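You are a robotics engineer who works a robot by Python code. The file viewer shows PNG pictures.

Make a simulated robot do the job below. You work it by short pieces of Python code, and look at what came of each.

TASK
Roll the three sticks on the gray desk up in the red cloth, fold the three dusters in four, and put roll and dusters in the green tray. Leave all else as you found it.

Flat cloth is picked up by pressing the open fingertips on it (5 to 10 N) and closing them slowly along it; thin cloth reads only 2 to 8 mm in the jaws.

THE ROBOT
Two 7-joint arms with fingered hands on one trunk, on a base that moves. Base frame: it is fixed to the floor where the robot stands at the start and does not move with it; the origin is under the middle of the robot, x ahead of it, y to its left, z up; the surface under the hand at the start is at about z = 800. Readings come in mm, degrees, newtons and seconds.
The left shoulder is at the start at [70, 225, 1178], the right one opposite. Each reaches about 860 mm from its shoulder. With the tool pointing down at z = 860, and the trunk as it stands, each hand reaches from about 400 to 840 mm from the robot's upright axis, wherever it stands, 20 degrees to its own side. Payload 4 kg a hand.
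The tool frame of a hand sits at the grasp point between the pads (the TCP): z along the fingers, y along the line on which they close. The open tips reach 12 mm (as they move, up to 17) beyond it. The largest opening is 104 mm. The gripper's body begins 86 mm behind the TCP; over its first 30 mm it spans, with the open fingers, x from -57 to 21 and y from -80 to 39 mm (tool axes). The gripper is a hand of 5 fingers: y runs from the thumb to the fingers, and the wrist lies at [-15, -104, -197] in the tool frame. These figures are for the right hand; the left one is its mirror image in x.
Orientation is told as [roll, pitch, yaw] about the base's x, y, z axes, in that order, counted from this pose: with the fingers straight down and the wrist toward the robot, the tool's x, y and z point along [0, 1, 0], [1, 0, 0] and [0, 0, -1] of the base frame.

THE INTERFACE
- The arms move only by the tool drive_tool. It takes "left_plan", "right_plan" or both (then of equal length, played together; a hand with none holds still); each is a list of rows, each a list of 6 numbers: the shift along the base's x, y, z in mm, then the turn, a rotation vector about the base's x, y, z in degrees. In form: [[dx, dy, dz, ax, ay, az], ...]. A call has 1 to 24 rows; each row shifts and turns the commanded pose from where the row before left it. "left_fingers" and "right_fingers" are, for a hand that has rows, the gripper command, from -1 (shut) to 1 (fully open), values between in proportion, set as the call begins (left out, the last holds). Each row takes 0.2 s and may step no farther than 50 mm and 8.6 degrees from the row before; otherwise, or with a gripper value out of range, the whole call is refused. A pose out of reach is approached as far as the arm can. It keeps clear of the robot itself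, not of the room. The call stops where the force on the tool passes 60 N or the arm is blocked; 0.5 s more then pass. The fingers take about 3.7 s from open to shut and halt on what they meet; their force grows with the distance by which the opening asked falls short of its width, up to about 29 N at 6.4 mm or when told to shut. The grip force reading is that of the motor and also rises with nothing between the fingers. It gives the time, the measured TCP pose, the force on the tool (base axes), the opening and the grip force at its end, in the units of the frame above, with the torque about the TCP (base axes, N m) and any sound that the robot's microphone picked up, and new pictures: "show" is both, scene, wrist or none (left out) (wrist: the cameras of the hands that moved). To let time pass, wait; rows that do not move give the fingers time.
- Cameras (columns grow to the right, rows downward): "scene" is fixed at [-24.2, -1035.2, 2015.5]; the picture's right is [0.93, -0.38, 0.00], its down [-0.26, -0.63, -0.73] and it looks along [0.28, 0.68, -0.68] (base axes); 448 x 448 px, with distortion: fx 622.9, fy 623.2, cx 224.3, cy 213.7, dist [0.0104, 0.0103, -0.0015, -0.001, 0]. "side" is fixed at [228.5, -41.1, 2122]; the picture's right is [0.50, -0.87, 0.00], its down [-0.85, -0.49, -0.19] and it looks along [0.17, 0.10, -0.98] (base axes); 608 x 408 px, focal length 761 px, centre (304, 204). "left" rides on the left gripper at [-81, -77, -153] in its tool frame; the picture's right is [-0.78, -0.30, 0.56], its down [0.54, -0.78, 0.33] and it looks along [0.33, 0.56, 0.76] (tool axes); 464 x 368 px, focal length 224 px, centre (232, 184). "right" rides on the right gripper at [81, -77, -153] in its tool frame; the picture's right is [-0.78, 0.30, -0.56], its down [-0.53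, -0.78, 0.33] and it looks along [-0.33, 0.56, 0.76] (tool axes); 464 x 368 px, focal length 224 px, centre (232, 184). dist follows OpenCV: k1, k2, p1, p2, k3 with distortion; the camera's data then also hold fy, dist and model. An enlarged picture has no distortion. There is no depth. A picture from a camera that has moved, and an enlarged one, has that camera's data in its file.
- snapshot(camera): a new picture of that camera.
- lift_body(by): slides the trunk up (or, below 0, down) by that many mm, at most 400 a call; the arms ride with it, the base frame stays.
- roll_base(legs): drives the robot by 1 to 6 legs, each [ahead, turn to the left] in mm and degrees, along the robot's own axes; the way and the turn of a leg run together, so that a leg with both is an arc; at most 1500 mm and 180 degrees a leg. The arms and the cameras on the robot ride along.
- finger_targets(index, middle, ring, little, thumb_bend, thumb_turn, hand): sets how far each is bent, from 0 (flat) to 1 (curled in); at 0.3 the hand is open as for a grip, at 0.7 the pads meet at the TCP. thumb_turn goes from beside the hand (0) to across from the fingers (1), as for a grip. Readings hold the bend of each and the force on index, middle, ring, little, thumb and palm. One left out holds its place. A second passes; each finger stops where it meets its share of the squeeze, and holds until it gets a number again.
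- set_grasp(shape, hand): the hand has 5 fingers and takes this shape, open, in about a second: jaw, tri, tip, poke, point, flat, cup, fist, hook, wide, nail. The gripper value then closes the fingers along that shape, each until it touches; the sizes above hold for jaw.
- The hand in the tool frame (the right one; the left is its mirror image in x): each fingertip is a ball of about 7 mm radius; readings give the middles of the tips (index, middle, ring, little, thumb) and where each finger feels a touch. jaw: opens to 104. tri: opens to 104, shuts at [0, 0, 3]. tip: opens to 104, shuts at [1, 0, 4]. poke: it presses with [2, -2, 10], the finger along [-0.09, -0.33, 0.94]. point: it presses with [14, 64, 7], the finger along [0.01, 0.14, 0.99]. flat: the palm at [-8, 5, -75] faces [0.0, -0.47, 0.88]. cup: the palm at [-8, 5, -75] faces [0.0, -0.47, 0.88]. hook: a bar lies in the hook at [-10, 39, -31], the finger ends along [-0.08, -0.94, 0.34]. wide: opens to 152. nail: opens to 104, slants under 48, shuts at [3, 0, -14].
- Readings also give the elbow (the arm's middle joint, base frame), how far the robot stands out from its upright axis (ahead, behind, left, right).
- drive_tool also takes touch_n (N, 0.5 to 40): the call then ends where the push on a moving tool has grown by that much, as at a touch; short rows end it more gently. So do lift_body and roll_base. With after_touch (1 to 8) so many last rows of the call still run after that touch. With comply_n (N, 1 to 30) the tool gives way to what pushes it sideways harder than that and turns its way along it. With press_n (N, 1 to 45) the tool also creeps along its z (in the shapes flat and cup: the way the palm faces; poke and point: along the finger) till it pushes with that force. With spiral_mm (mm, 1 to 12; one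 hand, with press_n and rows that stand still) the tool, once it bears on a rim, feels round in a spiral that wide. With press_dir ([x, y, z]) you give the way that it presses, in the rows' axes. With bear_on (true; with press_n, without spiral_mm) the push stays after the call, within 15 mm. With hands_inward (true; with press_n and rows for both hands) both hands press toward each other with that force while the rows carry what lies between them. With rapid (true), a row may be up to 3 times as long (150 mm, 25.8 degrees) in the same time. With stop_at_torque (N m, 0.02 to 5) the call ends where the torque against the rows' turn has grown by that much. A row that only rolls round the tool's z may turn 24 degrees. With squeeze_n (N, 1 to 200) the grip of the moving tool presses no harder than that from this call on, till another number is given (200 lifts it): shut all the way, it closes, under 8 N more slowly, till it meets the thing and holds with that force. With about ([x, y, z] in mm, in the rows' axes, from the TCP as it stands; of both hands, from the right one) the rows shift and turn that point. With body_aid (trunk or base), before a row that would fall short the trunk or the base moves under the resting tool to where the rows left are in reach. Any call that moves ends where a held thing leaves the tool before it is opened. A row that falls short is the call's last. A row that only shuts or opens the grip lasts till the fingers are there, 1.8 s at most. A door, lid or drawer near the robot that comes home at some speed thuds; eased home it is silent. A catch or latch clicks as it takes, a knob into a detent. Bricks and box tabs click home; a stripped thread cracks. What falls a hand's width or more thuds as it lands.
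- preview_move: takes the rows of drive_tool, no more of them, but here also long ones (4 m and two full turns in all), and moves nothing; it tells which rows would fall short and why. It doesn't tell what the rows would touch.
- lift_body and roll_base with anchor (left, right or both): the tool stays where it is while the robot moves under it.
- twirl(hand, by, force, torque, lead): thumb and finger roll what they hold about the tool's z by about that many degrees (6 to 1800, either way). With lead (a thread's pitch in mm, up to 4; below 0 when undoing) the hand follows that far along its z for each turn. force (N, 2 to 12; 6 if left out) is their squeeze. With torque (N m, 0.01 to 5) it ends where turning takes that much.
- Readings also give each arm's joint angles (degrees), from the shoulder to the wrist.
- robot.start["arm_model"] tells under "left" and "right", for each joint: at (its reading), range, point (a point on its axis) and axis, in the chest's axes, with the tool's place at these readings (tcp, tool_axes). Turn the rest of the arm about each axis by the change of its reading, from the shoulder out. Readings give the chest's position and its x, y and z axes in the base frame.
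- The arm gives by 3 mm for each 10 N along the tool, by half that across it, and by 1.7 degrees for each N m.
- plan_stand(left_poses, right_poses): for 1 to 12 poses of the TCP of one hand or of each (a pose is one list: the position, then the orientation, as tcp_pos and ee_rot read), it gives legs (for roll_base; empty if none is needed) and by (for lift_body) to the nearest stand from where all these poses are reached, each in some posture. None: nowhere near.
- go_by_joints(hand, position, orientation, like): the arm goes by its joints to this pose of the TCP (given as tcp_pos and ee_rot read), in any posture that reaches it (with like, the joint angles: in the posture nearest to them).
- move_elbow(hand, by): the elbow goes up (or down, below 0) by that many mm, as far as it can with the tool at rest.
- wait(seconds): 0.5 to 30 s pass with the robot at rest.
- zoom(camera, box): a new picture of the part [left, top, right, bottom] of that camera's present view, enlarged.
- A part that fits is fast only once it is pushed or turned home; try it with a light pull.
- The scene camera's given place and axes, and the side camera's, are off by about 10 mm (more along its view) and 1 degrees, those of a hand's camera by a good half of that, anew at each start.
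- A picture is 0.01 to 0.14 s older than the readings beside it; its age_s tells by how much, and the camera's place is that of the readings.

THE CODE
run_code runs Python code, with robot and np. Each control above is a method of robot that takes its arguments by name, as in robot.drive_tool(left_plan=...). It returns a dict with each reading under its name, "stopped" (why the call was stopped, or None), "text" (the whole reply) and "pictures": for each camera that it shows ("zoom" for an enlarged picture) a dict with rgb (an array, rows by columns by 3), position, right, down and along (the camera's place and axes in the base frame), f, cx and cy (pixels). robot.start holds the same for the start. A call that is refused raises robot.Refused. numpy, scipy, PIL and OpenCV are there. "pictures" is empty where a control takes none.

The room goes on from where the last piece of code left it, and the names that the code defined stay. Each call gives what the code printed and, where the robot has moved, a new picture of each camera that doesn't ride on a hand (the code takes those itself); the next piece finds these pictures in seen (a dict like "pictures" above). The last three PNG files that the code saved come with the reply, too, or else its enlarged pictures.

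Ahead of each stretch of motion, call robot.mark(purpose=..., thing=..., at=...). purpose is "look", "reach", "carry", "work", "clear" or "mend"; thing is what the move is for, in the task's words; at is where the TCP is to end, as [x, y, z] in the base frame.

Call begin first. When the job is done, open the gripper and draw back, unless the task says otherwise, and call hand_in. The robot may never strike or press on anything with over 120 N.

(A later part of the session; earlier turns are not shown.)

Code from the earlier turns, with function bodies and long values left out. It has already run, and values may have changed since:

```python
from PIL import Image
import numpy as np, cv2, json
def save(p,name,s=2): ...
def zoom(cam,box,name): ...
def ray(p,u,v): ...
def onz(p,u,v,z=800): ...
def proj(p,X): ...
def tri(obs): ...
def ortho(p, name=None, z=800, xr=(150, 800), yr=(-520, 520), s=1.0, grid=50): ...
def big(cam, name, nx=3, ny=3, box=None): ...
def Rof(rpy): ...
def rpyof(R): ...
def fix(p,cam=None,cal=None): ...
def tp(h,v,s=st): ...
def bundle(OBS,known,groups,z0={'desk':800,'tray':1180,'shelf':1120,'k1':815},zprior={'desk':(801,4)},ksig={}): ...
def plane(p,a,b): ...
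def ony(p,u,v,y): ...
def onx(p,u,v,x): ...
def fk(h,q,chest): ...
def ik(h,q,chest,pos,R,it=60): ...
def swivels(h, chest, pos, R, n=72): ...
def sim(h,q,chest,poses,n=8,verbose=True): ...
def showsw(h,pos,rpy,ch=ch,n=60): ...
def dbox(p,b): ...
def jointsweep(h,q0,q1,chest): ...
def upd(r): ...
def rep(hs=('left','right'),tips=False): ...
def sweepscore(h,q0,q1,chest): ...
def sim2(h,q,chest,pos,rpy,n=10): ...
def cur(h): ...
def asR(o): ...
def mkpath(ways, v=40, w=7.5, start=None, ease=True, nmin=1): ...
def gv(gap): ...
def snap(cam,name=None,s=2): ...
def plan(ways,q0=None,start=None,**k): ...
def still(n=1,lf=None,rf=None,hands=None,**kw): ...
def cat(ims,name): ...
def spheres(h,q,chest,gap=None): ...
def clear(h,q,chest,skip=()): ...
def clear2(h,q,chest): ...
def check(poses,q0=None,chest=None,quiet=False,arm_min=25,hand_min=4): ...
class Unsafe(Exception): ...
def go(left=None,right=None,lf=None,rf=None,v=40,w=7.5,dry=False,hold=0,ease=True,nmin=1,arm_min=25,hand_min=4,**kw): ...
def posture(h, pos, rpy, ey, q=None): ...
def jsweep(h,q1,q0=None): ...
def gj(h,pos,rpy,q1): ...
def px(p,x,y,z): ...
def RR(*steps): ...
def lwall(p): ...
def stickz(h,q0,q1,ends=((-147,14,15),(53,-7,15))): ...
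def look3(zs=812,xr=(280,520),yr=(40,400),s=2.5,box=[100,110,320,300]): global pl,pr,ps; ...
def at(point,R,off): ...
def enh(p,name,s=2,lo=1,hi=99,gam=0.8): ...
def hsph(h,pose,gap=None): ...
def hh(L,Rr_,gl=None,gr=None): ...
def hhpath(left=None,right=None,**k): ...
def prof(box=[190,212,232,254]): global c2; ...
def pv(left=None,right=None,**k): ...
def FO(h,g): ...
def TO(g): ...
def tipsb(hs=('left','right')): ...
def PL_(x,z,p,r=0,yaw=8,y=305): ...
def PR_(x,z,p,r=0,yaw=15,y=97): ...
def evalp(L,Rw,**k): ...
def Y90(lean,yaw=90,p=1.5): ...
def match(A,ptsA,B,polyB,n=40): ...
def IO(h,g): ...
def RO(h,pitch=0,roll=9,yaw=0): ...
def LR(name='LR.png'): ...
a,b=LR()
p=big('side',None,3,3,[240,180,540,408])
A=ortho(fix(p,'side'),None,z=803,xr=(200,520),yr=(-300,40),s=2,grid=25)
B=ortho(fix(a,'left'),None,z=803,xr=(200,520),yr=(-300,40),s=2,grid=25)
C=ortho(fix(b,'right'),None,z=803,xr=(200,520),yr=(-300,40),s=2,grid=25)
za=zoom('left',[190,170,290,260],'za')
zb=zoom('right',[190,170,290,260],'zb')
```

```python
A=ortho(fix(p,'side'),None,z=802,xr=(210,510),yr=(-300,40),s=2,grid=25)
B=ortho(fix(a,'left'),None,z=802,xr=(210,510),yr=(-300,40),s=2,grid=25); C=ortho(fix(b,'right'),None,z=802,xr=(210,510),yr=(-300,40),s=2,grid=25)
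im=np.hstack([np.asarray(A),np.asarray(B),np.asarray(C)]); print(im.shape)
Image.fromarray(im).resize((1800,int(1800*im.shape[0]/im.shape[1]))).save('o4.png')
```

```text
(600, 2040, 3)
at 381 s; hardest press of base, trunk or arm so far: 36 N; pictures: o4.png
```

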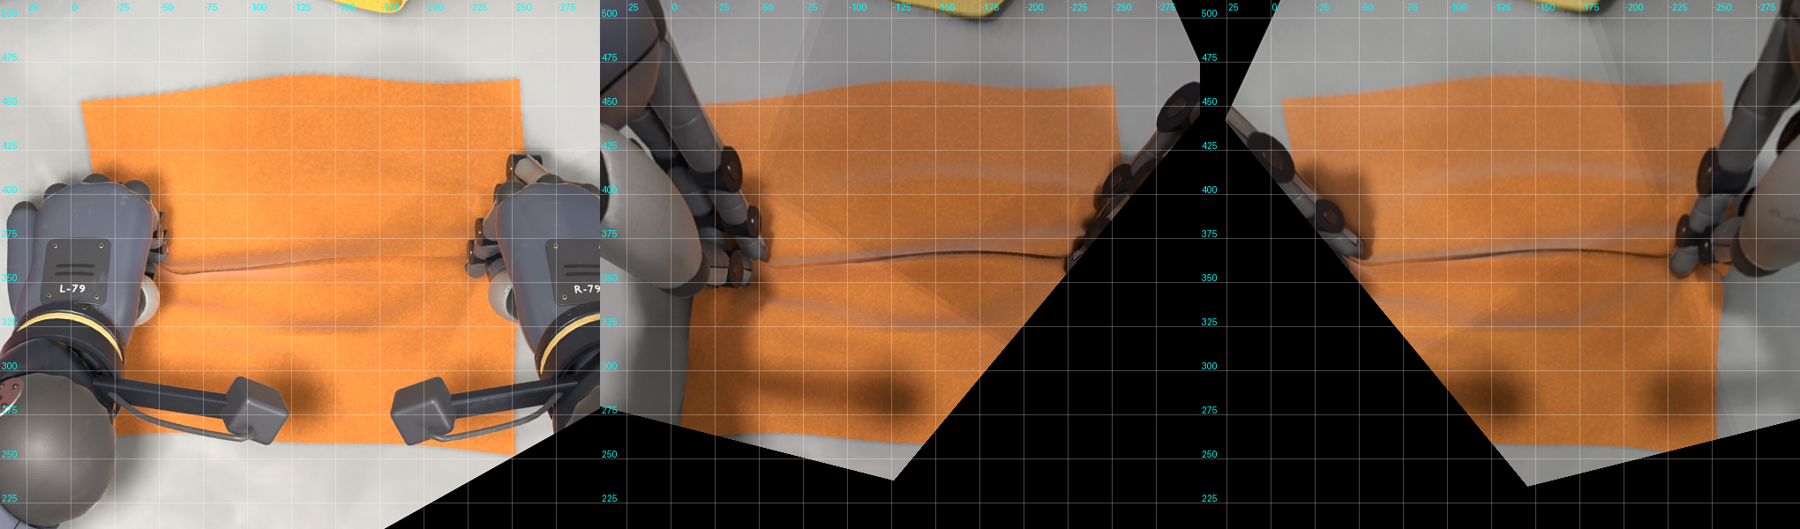

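```python
robot.mark(purpose='work',thing='orange duster: first fold',at=[395,-39,935])
yl,yr_=-40,-235
L=[((359,yl,835),RO('left',-2)),((368,yl,885),RO('left',-12)),((392,yl,935),RO('left',-28))]
Rw=[((359,yr_,835),RO('right',-2)),((368,yr_,885),RO('right',-12)),((392,yr_,935),RO('right',-28))]
print(evalp(L,Rw))
go(left=L,right=Rw,v=18,w=4)
rep(tips=True)
a,b=LR()
q=big('scene','sc',2,2,[130,200,330,380])
```

```text
{'left': (118, 63, 258, 28, np.float64(0.0)), 'right': (193, 63, -461, 32, np.float64(0.0)), 'hh': (19, 15, 15)}
STOPPED stopped in row 4 (right hand): the held thing left the tool; the commanded pose is now the measured one
t 382.1 stopped stopped in row 4 (right hand): the held thing left the tool; the commanded pose is now the measured one chest [-141.2, -0.2, 1318.8]
left [360.5, -38.6, 851.5] [-9.0, -5.9, -0.1] F [-0.2, 0.0, -1.7] gap 0.0 grip 9.2 ff [0.0, 0.0, 0.1, 0.0, 0.0, 0.0] 
   q [17.5, 6.4, -51.0, 92.0, -12.4, -65.4, 58.7] elbow [39.0, 246.0, 1008.0] clear 129 ('fore0.0', 'lwall')
   tips [[-6.7, 5.6, 4.6], [12.7, 4.2, 3.7], [28.0, -0.1, 0.7], [41.6, 0.6, -11.6], [-0.7, -6.0, 3.4]] bend [0.67, 0.71, 0.72, 0.72, 0.7, 1.0]
right [360.7, -236.8, 852.6] [8.8, -5.8, 0.1] F [1.2, -0.2, 1.0] gap 0.0 grip 0.0 ff [0.1, 0.1, 0.1, 0.1, 0.1, 0.0] 
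   q [15.3, 50.1, -46.8, 104.4, 14.8, -43.8, 59.1] elbow [0.0, -469.0, 1108.0] clear 133 ('hand2', 'table')
   tips [[6.5, -0.4, 3.1], [-11.4, 17.0, 3.9], [-26.4, 4.4, 0.0], [-42.2, 5.8, -11.9], [-3.5, 0.6, 1.5]] bend [0.71, 0.62, 0.7, 0.71, 0.7, 1.0]
at 382 s; hardest press of base, trunk or arm so far: 36 N; pictures: scene, side, LR.png, sc.png
```

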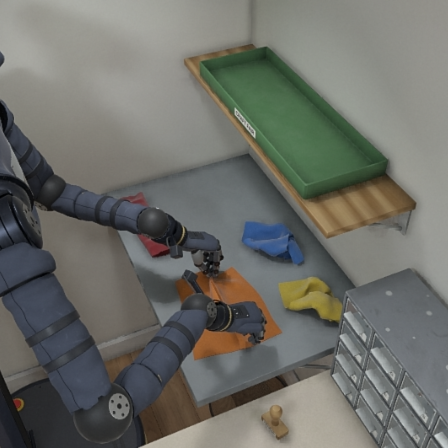

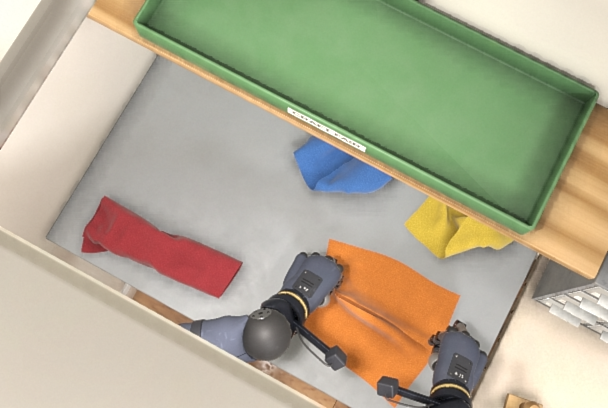

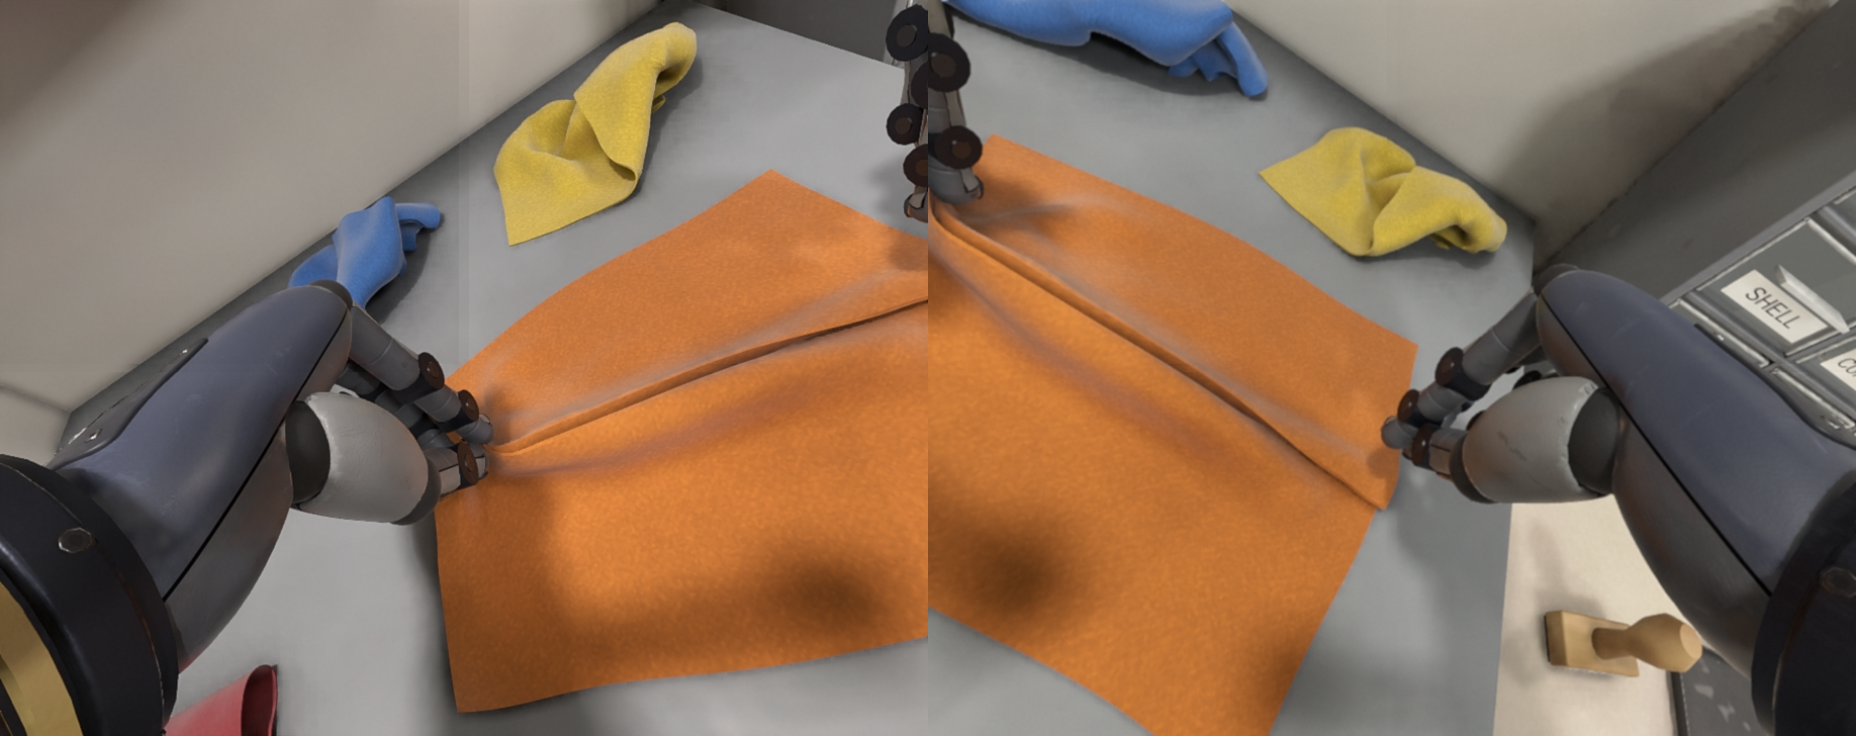

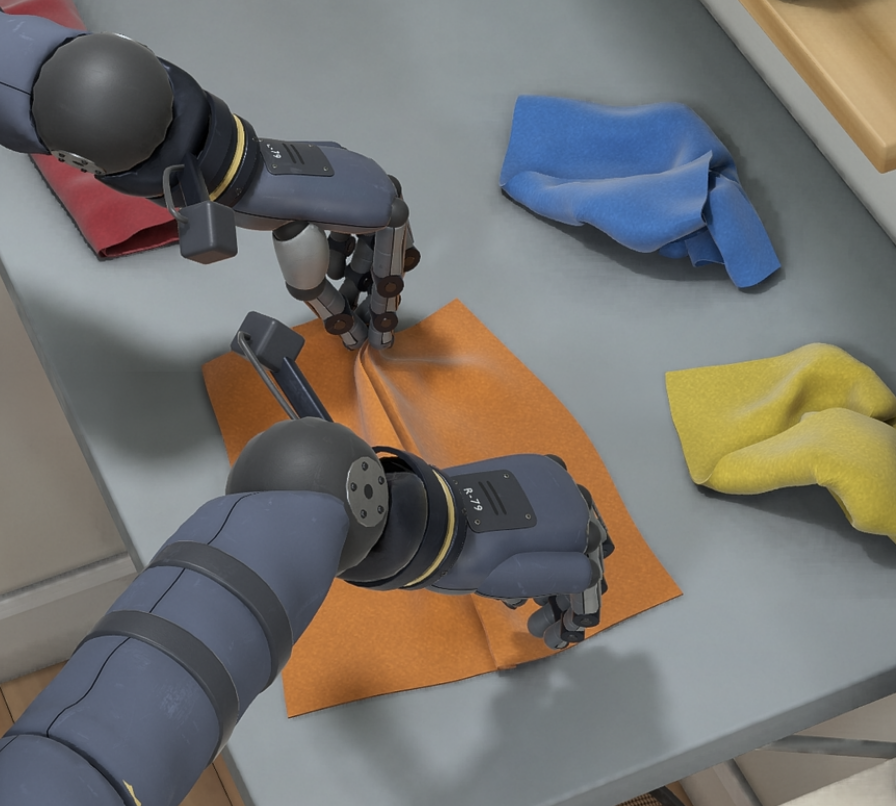

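```python
robot.mark(purpose='mend',thing='orange duster: pinch again',at=[358,-222,813])
r=upd(robot.set_grasp(shape='tip',hand='right'))
rep(tips=True)
p=big('side',None,3,3,[240,180,540,408]); a=big('left',None,2,2); b=big('right',None,2,2)
def tri3(p,a,b,name,z=802,xr=(210,510),yr=(-300,40)):
    ims=[np.asarray(ortho(fix(k),None,z=z,xr=xr,yr=yr,s=2,grid=25)) for k in (p,a,b) if k is not None]
    im=np.hstack(ims); W=min(1800,im.shape[1]); Image.fromarray(im).resize((W,int(W*im.shape[0]/im.shape[1])),Image.LANCZOS).save(name)
tri3(p,a,b,'o5.png')
save(b,'Rb.png',1)
```

```text
t 383.1 stopped None chest [-141.4, -0.1, 1318.9]
left [360.5, -38.5, 851.4] [-9.0, -5.9, -0.1] F [-0.1, 0.1, -1.6] gap 0.0 grip 9.2 ff [0.0, 0.1, 0.0, 0.1, 0.1, 0.0] 
   q [17.5, 6.4, -51.0, 91.9, -12.3, -65.4, 58.7] elbow [40.0, 246.0, 1008.0] clear 129 ('fore0.0', 'lwall')
   tips [[-6.7, 5.6, 4.6], [12.7, 4.2, 3.7], [28.0, -0.1, 0.7], [41.6, 0.6, -11.6], [-0.7, -6.0, 3.4]] bend [0.67, 0.71, 0.72, 0.72, 0.7, 1.0]
right [360.9, -236.9, 852.7] [8.8, -5.8, 0.1] F [1.5, -0.1, 1.1] gap 94.0 grip 0.0 ff [0.0, 0.0, 0.0, 0.0, 0.0, 0.0] 
   q [15.4, 50.1, -46.8, 104.3, 14.9, -43.7, 59.0] elbow [0.0, -469.0, 1108.0] clear 124 ('hand3', 'cab')
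   tips [[1.9, 54.2, 4.5], [-9.2, -3.9, -44.9], [-24.9, -8.2, -53.5], [-35.9, -8.7, -56.5], [-0.1, -57.8, 2.2]] bend [0.33, 0.91, 0.94, 0.93, 0.35, 1.0]
at 384 s; hardest press of base, trunk or arm so far: 36 N; pictures: scene, side, o5.png, Rb.png
```

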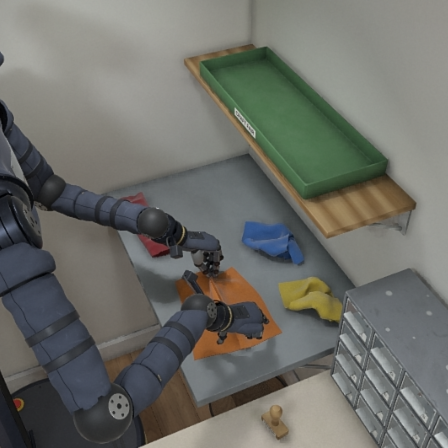

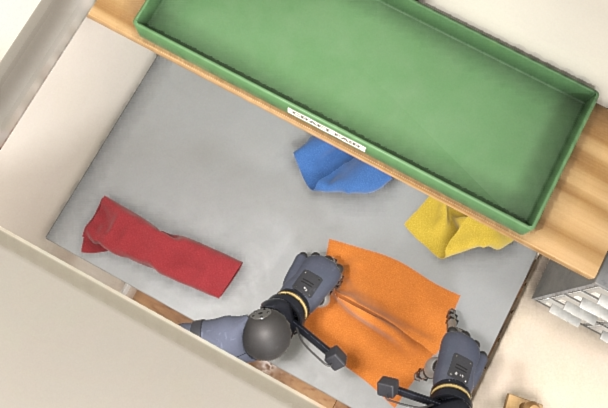

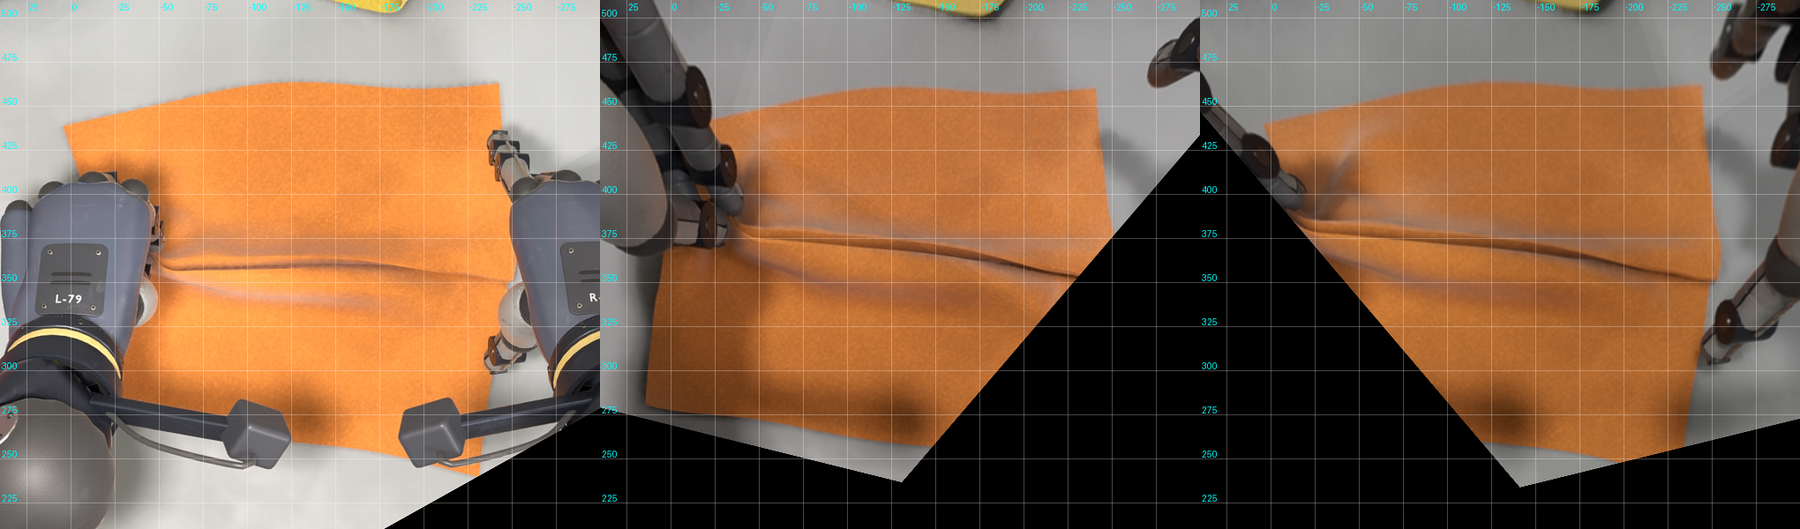

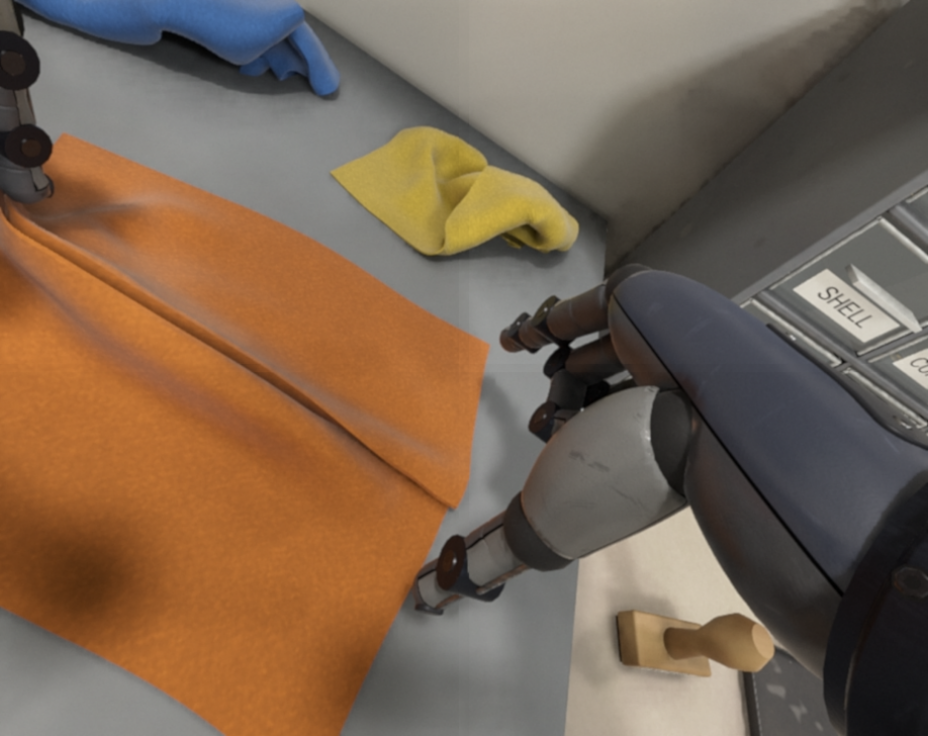

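```python
Rw=[((352,-229,835),RO('right',-1,15)),((351.5,-228,817),RO('right',0,15))]
print(hh(cur('left'),(np.array(Rw[1][0],float),Rw[1][1])), hh(cur('left'),(np.array(Rw[0][0],float),Rw[0][1])))
go(right=Rw,rf=gv(40),v=5.0)
rep(['right'],tips=True); tipsb(['right'])
still(6,hands=['right'],press_n=8,press_dir=[0,0,-1])
rep(['right'],tips=True); tipsb(['right'])
still(8,rf=-1,squeeze_n=20,press_n=8,press_dir=[0,0,-1])
rep(tips=True); tipsb(['right'])
a,b=LR()
zb=zoom('right',[190,170,290,260],'zb')
```

```text
(36, 15, 15) (34, 15, 15)
t 385.7 stopped None chest [-141.3, 0.0, 1318.9]
right [350.7, -228.0, 816.6] [14.9, 0.2, 0.1] F [2.7, -0.1, 2.4] gap 37.4 grip 0.0 ff [0.0, 0.0, 0.0, 0.0, 0.0, 0.1] 
   q [16.9, 48.8, -49.8, 97.3, 25.7, -37.7, 55.0] elbow [7.0, -463.0, 1104.0] clear 110 ('hand3', 'table')
   tips [[0.1, 27.0, 3.9], [-9.2, -4.1, -46.7], [-25.0, -6.9, -55.0], [-37.8, -7.6, -62.4], [-1.8, -26.7, 3.5]] bend [0.54, 0.93, 0.95, 0.96, 0.56, 1.0]
right [[377.7, -226.9, 812.8], [346.8, -248.9, 859.4], [344.0, -266.3, 863.3], [343.4, -280.6, 867.2], [324.0, -228.9, 812.8]]
{'left_mean force': [-0.19, 0.06, -1.63], 'right_mean force': [2.57, -0.08, 4.29], 'hardest press of base, trunk or arm so far': '36 N', 'stops so far': 1}
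t 387.1 stopped None chest [-142.1, -0.0, 1319.1]
right [351.2, -228.2, 812.8] [14.9, 0.1, 0.1] F [2.7, -0.8, 7.6] gap 39.3 grip 0.2 ff [0.0, 0.0, 0.1, 0.0, 0.2, 0.0] 
   q [16.9, 48.4, -49.9, 96.3, 25.7, -37.1, 54.6] elbow [7.0, -462.0, 1102.0] clear 106 ('hand3', 'table')
   tips [[0.1, 27.0, 3.9], [-9.2, -4.1, -46.7], [-25.0, -6.9, -55.0], [-37.8, -7.6, -62.4], [0.3, -26.5, 3.4]] bend [0.54, 0.93, 0.95, 0.96, 0.55, 1.0]
right [[378.2, -227.1, 809.0], [347.2, -249.1, 855.6], [344.4, -266.5, 859.5], [343.8, -280.8, 863.4], [324.7, -227.1, 809.6]]
{'left_mean force': [-0.11, -0.21, -1.57], 'right_mean force': [0.15, 0.2, 7.69], 'hardest press of base, trunk or arm so far': '36 N', 'stops so far': 1}
t 390.8 stopped None chest [-142.2, 0.3, 1318.9]
left [360.0, -38.3, 851.5] [-9.0, -5.9, -0.1] F [-0.1, -0.2, -1.5] gap 0.0 grip 8.8 ff [0.1, 0.1, 0.1, 0.0, 0.1, 0.0] 
   q [17.5, 6.4, -51.0, 91.9, -12.3, -65.4, 58.7] elbow [40.0, 246.0, 1008.0] clear 129 ('fore0.0', 'lwall')
   tips [[-6.7, 5.6, 4.6], [12.7, 4.2, 3.7], [28.0, -0.1, 0.7], [41.6, 0.6, -11.6], [-0.7, -6.0, 3.4]] bend [0.67, 0.71, 0.72, 0.72, 0.7, 1.0]
right [350.8, -227.1, 812.6] [15.0, 0.0, 0.1] F [0.3, 0.3, 7.4] gap 0.6 grip 20.4 ff [0.0, 0.0, 0.0, 0.1, 0.1, 0.0] 
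   q [16.7, 48.3, -49.8, 96.4, 25.6, -37.0, 54.7] elbow [7.0, -461.0, 1102.0] clear 107 ('hand3', 'table')
   tips [[2.0, 3.0, 4.5], [-9.3, -2.3, -59.4], [-25.0, -4.0, -66.0], [-37.0, -4.9, -70.6], [1.4, -11.9, 3.0]] bend [0.7, 1.0, 1.0, 1.0, 0.66, 1.0]
right [[353.8, -224.0, 808.8], [348.5, -251.5, 867.6], [346.9, -268.3, 869.9], [346.0, -281.1, 871.2], [338.9, -225.0, 810.1]]
zb (368, 464, 3) 917.5 199.3 57.2
at 391 s; hardest press of base, trunk or arm so far: 36 N; pictures: scene, side, LR.png, zb.png
```

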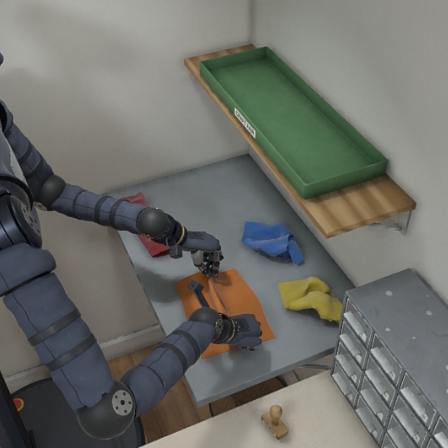

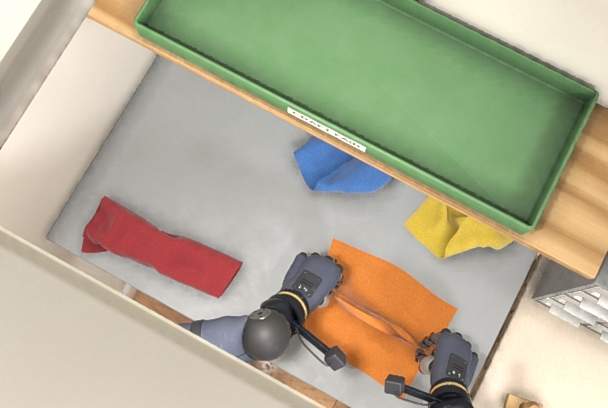

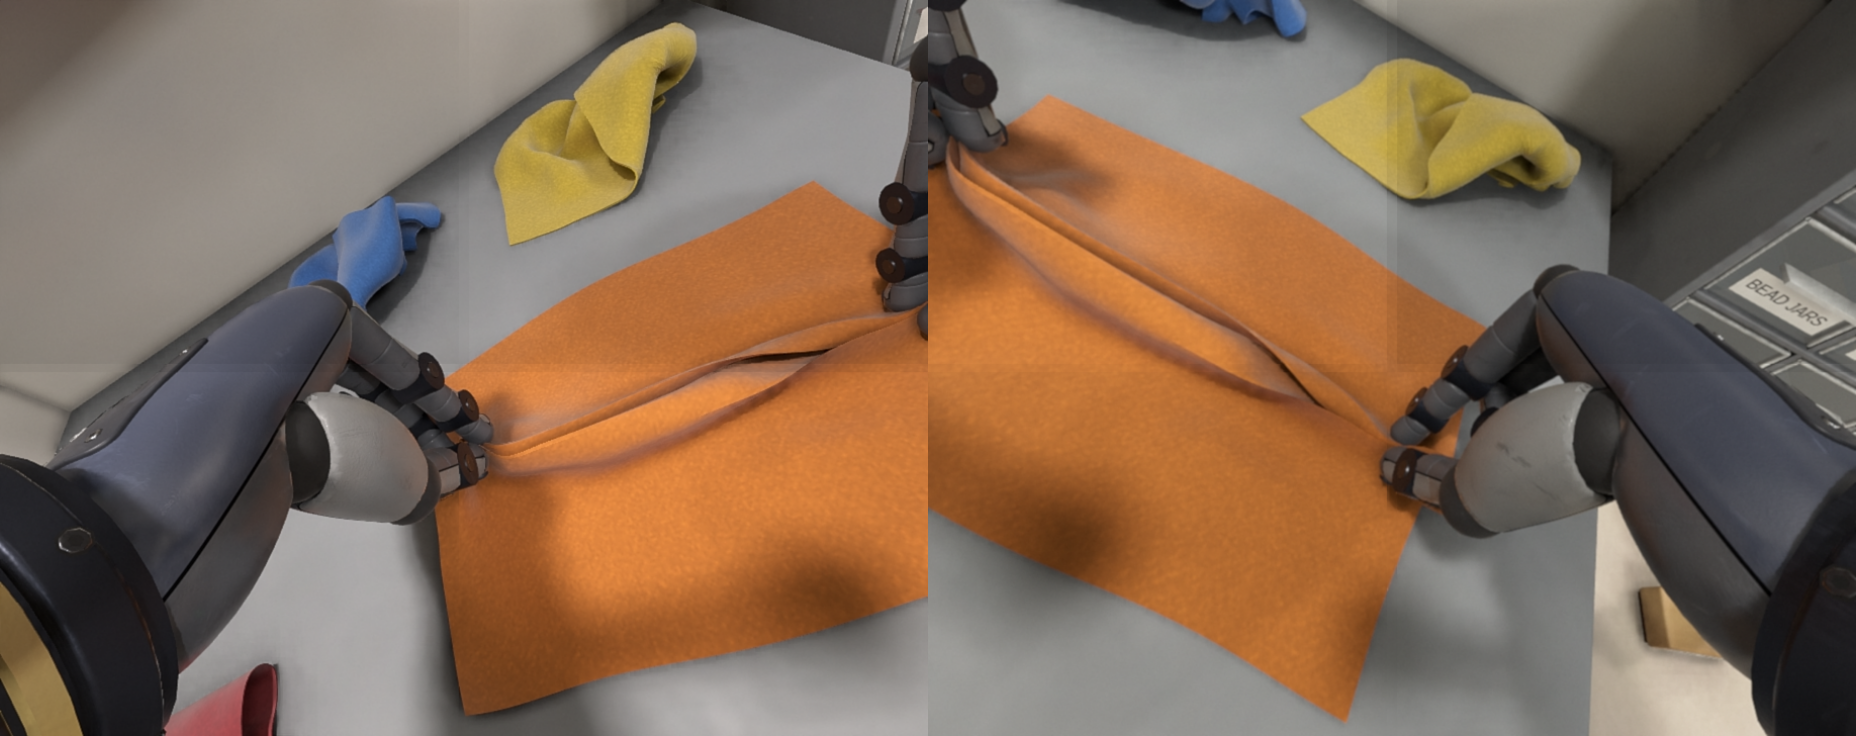

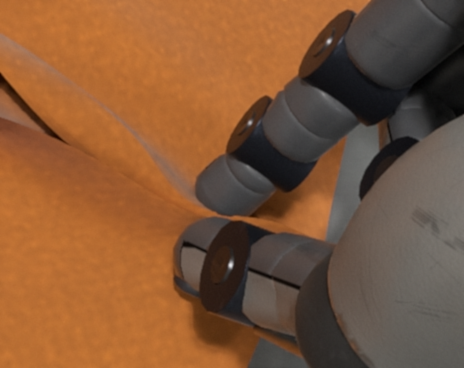

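```python
robot.mark(purpose='work',thing='orange duster: first fold',at=[392,-42,925])
L=[((361,-40,855),RO('left',-6)),((368,-43,885),RO('left',-13)),((390,-43,925),RO('left',-28))]
Rw=[((354,-226,840),RO('right',-3,15)),((368,-228,885),RO('right',-13,14)),((394,-228,925),RO('right',-28,14))]
print(evalp(L,Rw))
go(left=L,right=Rw,v=18,w=4)
rep(tips=True)
a,b=LR()
q=big('scene','sc',2,2,[130,200,330,380])
```

```text
{'left': (121, 83, 254, 29, np.float64(0.0)), 'right': (190, 63, -458, 34, np.float64(0.0)), 'hh': (25, 15, 15)}
t 393.0 stopped None chest [-141.3, -0.1, 1319.4]
left [390.2, -43.6, 925.2] [-9.1, -27.9, -0.1] F [-0.6, 0.7, -1.4] gap 0.0 grip 8.8 ff [0.0, 0.1, 0.1, 0.1, 0.0, 0.1] 
   q [15.9, 7.9, -53.9, 98.3, -34.3, -58.6, 67.1] elbow [30.0, 254.0, 1006.0] clear 121 ('fore0.0', 'lwall')
   tips [[-6.7, 5.6, 4.6], [12.7, 4.2, 3.7], [28.0, -0.1, 0.7], [41.6, 0.6, -11.6], [-0.7, -6.0, 3.4]] bend [0.67, 0.71, 0.72, 0.72, 0.7, 1.0]
right [394.1, -229.1, 921.3] [14.1, -27.8, -0.3] F [-1.6, 0.0, 3.4] gap 0.0 grip 20.4 ff [0.0, 0.0, 0.1, 0.0, 0.0, 0.0] 
   q [1.7, 45.5, -30.1, 108.7, -7.4, -28.5, 66.1] elbow [-47.0, -453.0, 1082.0] clear 132 ('hand8', 'cab')
   tips [[2.0, 3.0, 4.5], [-9.3, -2.3, -59.4], [-25.0, -4.0, -66.0], [-37.0, -4.9, -70.6], [1.4, -11.9, 3.0]] bend [0.7, 1.0, 1.0, 1.0, 0.67, 1.0]
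at 402 s; hardest press of base, trunk or arm so far: 36 N; pictures: scene, side, LR.png, sc.png
```

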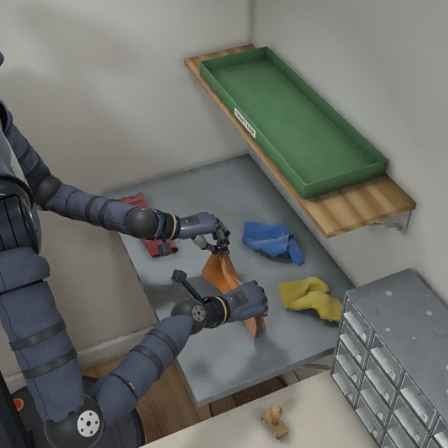

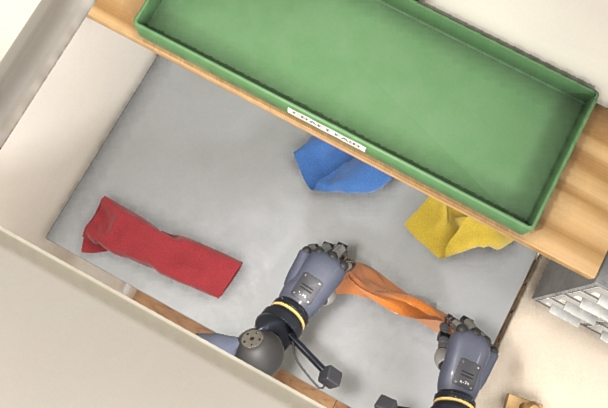

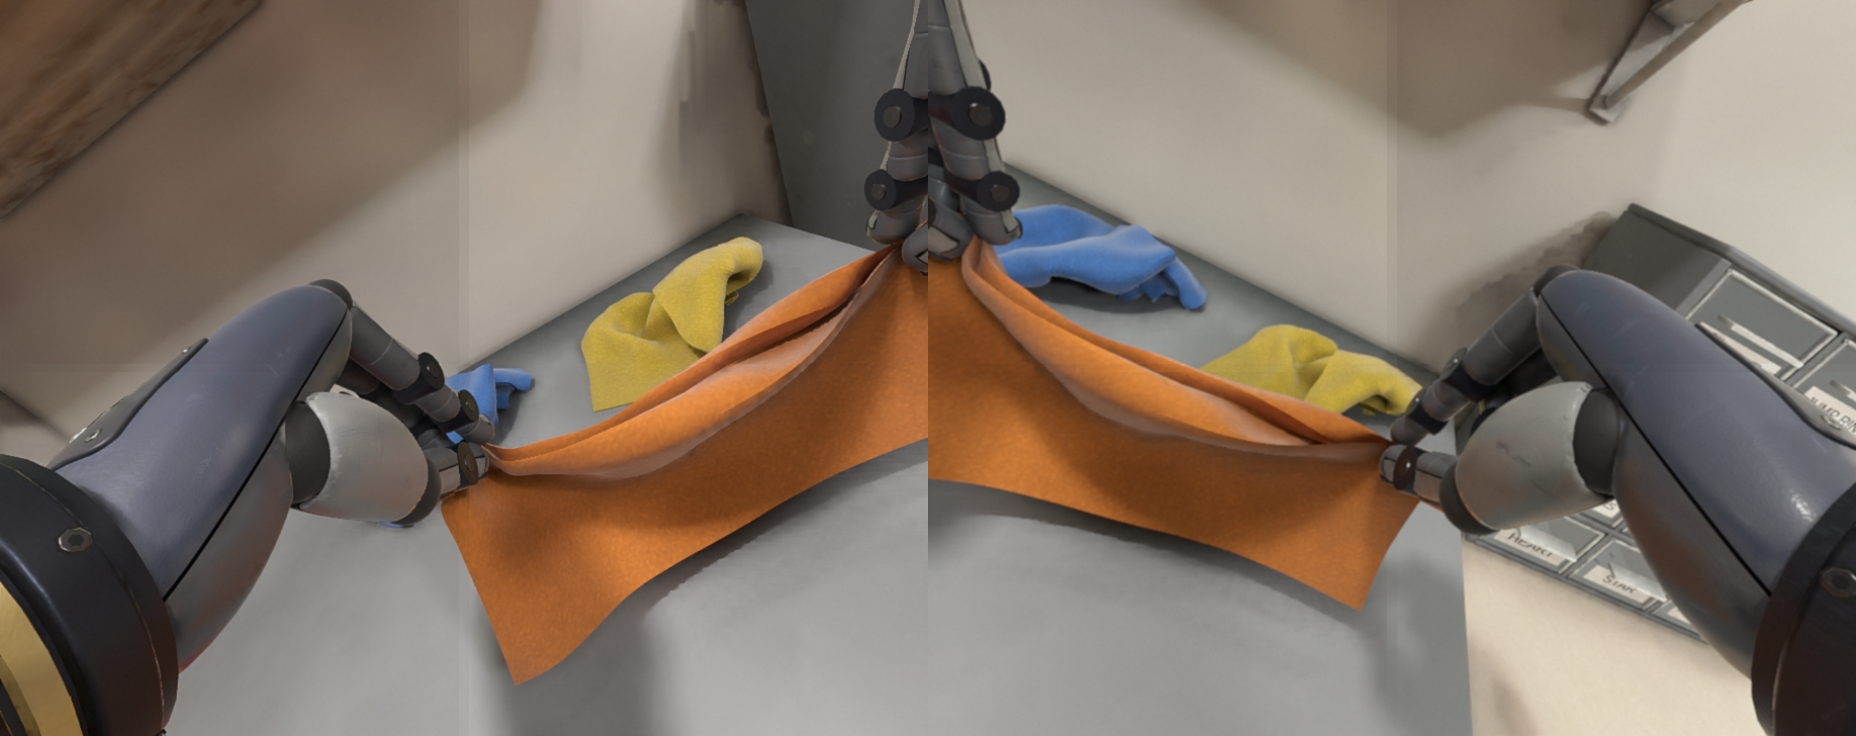

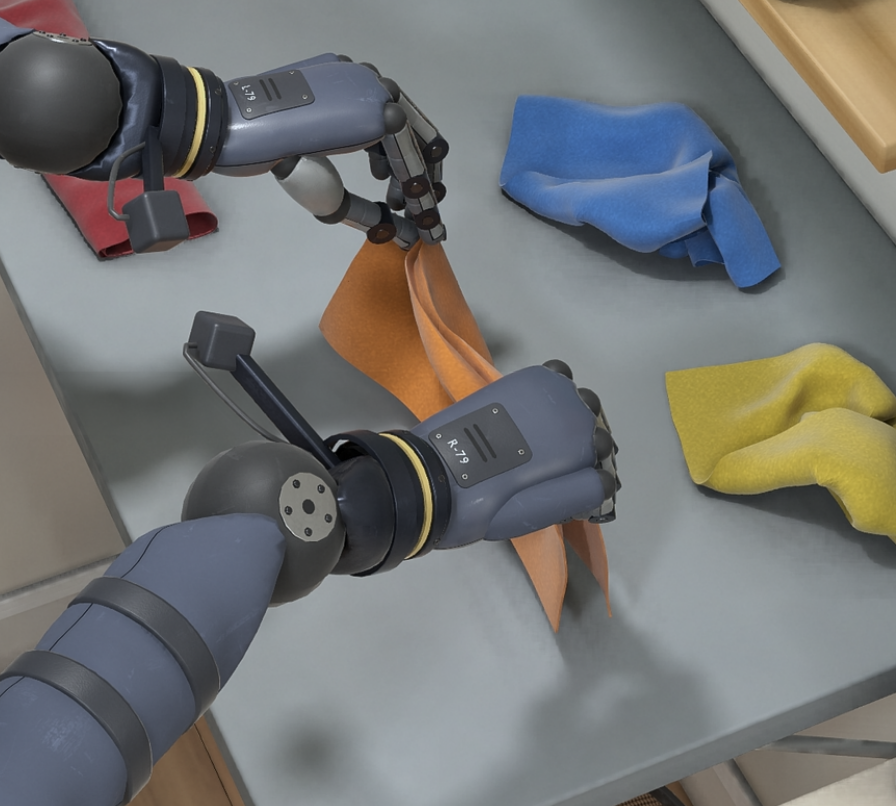

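```python
def both(pts,yl,yr,rl=9,rr=14,dz=0):
    L=[((x,yl,z),RO('left',p,rl)) for x,z,p in pts]; Rw=[((x,yr,z+dz),RO('right',p,rr)) for x,z,p in pts]
    return L,Rw
L,Rw=both([(340,926,-12),(305,918,0),(322,893,5),(362,860,10),(405,830,12),(428,818.5,12)],-42,-229)
print(evalp(L,Rw))
go(left=L,right=Rw,v=20,w=4.5)
rep(); tipsb(['left','right'])
a,b=LR()
p=big('side',None,3,3,[240,180,540,408]); tri3(p,a,b,'o6.png')
q=big('scene','sc',2,2,[130,200,330,380])
```

```text
{'left': (121, 60, 254, 19, np.float64(0.0)), 'right': (174, 59, -413, 23, np.float64(0.0)), 'hh': (26, 15, 15)}
t 407.8 stopped None chest [-141.4, -0.3, 1318.9]
left [428.1, -41.4, 818.6] [-8.7, 11.9, 0.3] F [0.4, -0.8, -0.3] gap 0.0 grip 9.3 ff [0.0, 0.1, 0.1, 0.0, 0.0, 0.0] 
   q [35.3, -1.1, -48.3, 62.0, 12.3, -64.8, 49.0] elbow [130.0, 204.0, 1058.0] clear 139 ('hand14', 'shelf')
right [428.1, -228.4, 818.8] [13.9, 11.8, 0.3] F [1.1, 0.0, 1.9] gap 0.0 grip 19.8 ff [0.1, 0.0, 0.1, 0.1, 0.1, 0.1] 
   q [33.7, 37.4, -50.7, 75.6, 48.2, -50.1, 33.4] elbow [89.0, -413.0, 1100.0] clear 74 ('hand8', 'cab')
left [[433.0, -49.2, 813.5], [430.2, -31.4, 811.9], [426.8, -13.8, 813.8], [429.5, 1.5, 823.5], [421.6, -42.6, 816.7]]
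right [[430.2, -225.4, 814.4], [437.3, -251.6, 873.5], [436.3, -268.5, 876.5], [435.8, -281.2, 878.2], [415.9, -226.4, 818.7]]
at 408 s; hardest press of base, trunk or arm so far: 36 N; pictures: scene, side, LR.png, o6.png, sc.png
```

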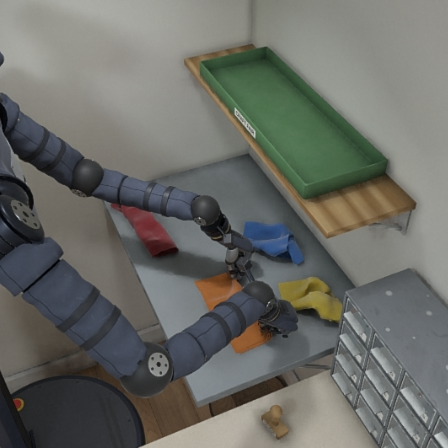

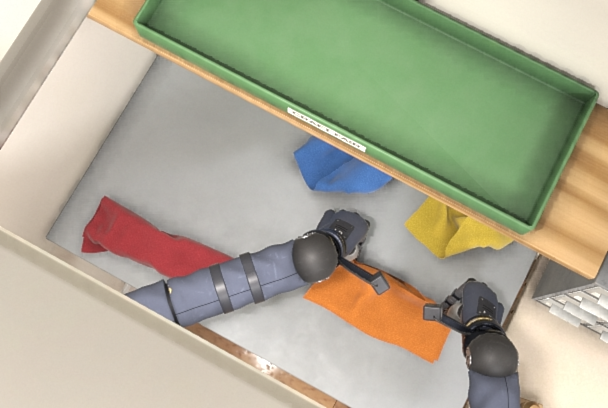

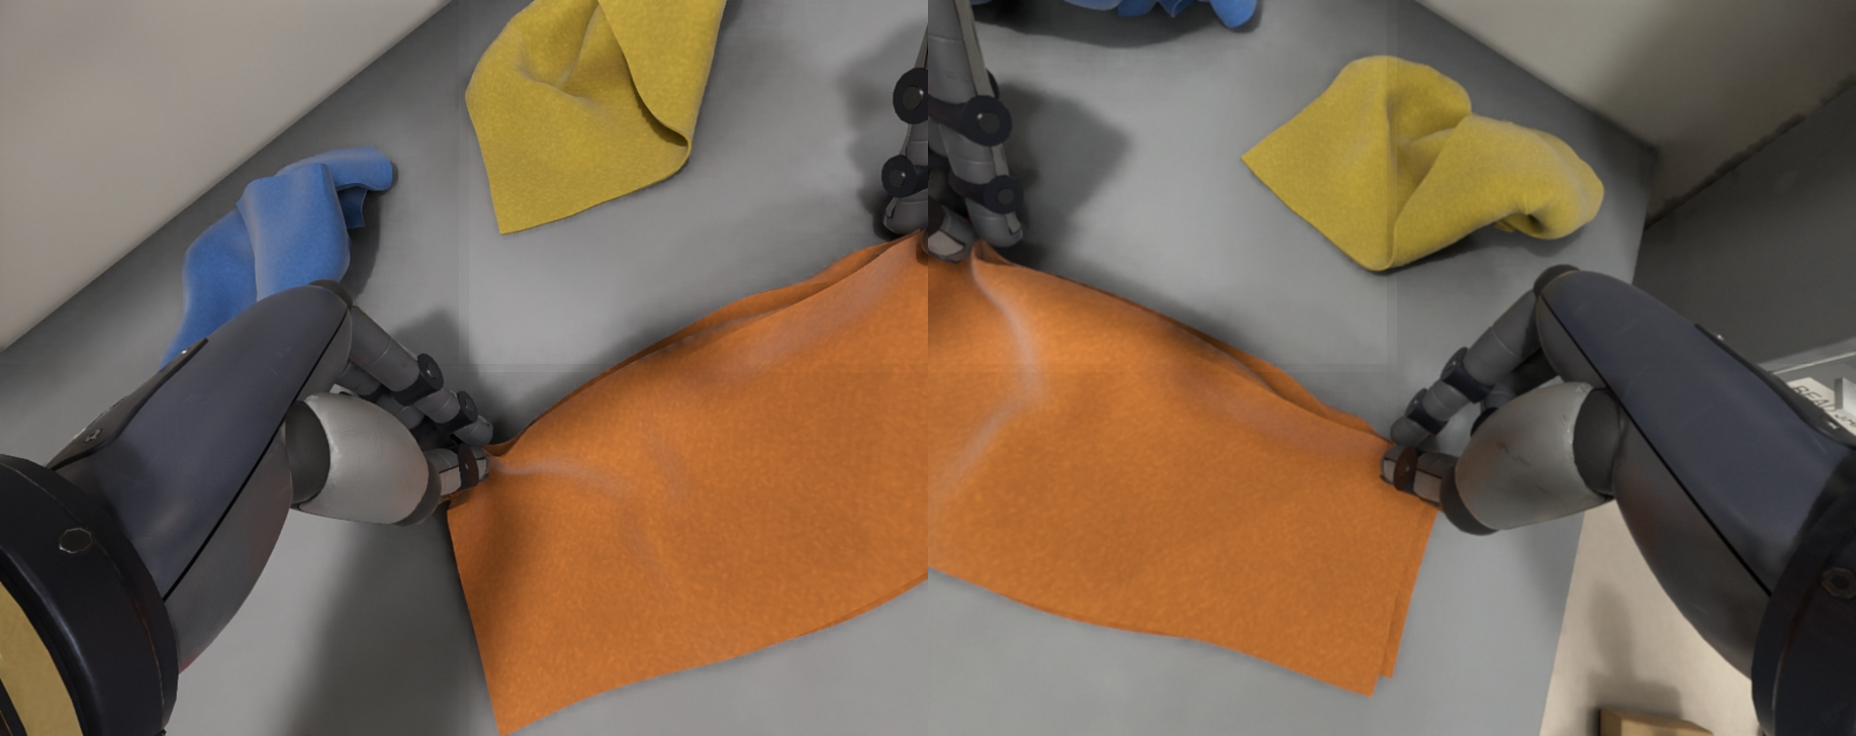

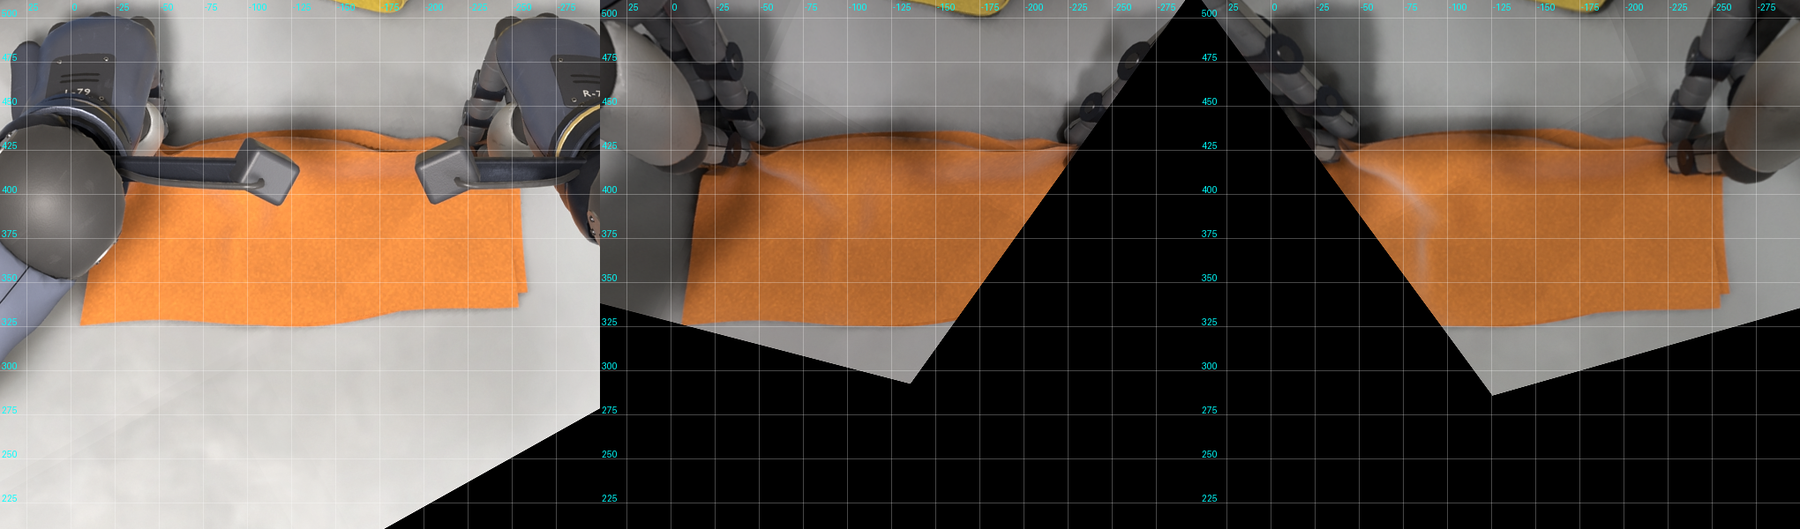

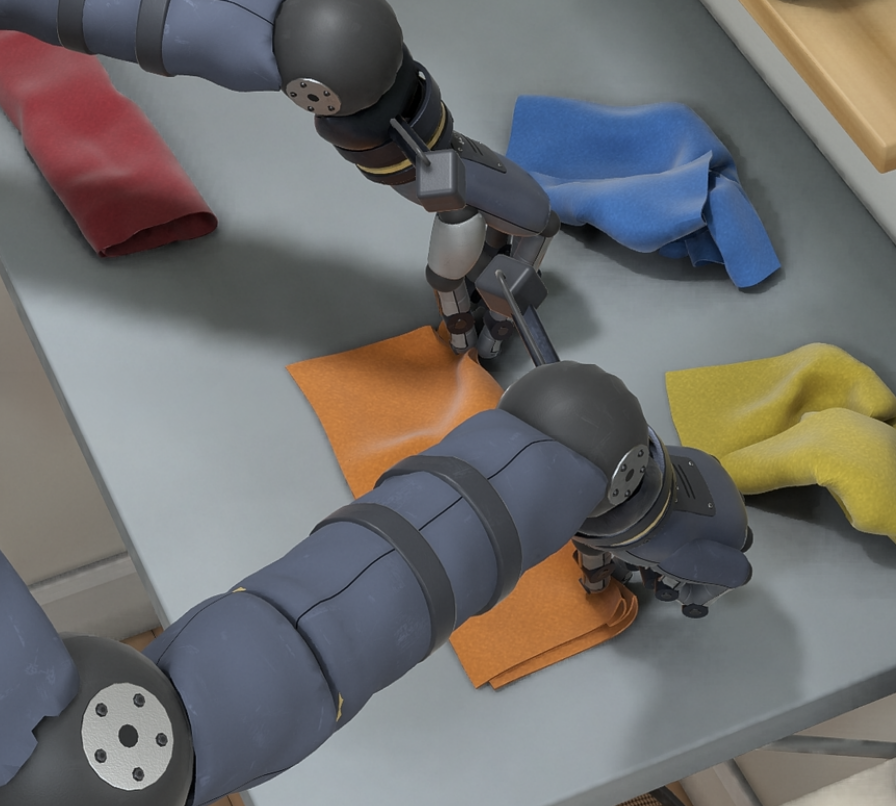

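```python
robot.mark(purpose='clear',thing='orange duster',at=[400,-35,885])
L,Rw=both([(434,820,12),(441,824,12)],-41.5,-228.5)
go(left=L,right=Rw,lf=gv(26),rf=gv(26),v=4,ease=False,nmin=4)
L=[((444,-40,850),RO('left',10,9)),((400,-30,890),RO('left',2,9))]; Rw=[((444,-230,850),RO('right',10,14)),((400,-236,890),RO('right',2,14))]
go(left=L,right=Rw,v=28)
rep()
a,b=LR()
p=big('side',None,3,3,[240,180,540,408]); tri3(p,a,b,'o6.png')
q=big('scene','sc',2,2,[160,240,320,380])
```

```text
t 410.9 stopped None chest [-141.0, -0.1, 1319.2]
left [400.1, -29.4, 889.4] [-8.9, 1.8, 0.4] F [0.9, -1.2, -0.2] gap 25.1 grip 0.0 ff [0.0, 0.0, 0.0, 0.0, 0.0, 0.0] 
   q [30.0, 7.3, -51.3, 88.3, 4.6, -73.8, 56.3] elbow [104.0, 251.0, 1040.0] clear 125 ('fore0.0', 'lwall')
right [400.3, -235.5, 890.7] [13.8, 1.8, 0.0] F [1.9, -0.1, 1.9] gap 29.8 grip 0.2 ff [0.0, 0.1, 0.0, 0.0, 0.0, 0.0] 
   q [26.0, 48.5, -45.3, 98.6, 38.3, -50.0, 45.7] elbow [41.0, -463.0, 1119.0] clear 93 ('hand8', 'cab')
at 411 s; hardest press of base, trunk or arm so far: 36 N; pictures: scene, side, LR.png, o6.png, sc.png
```

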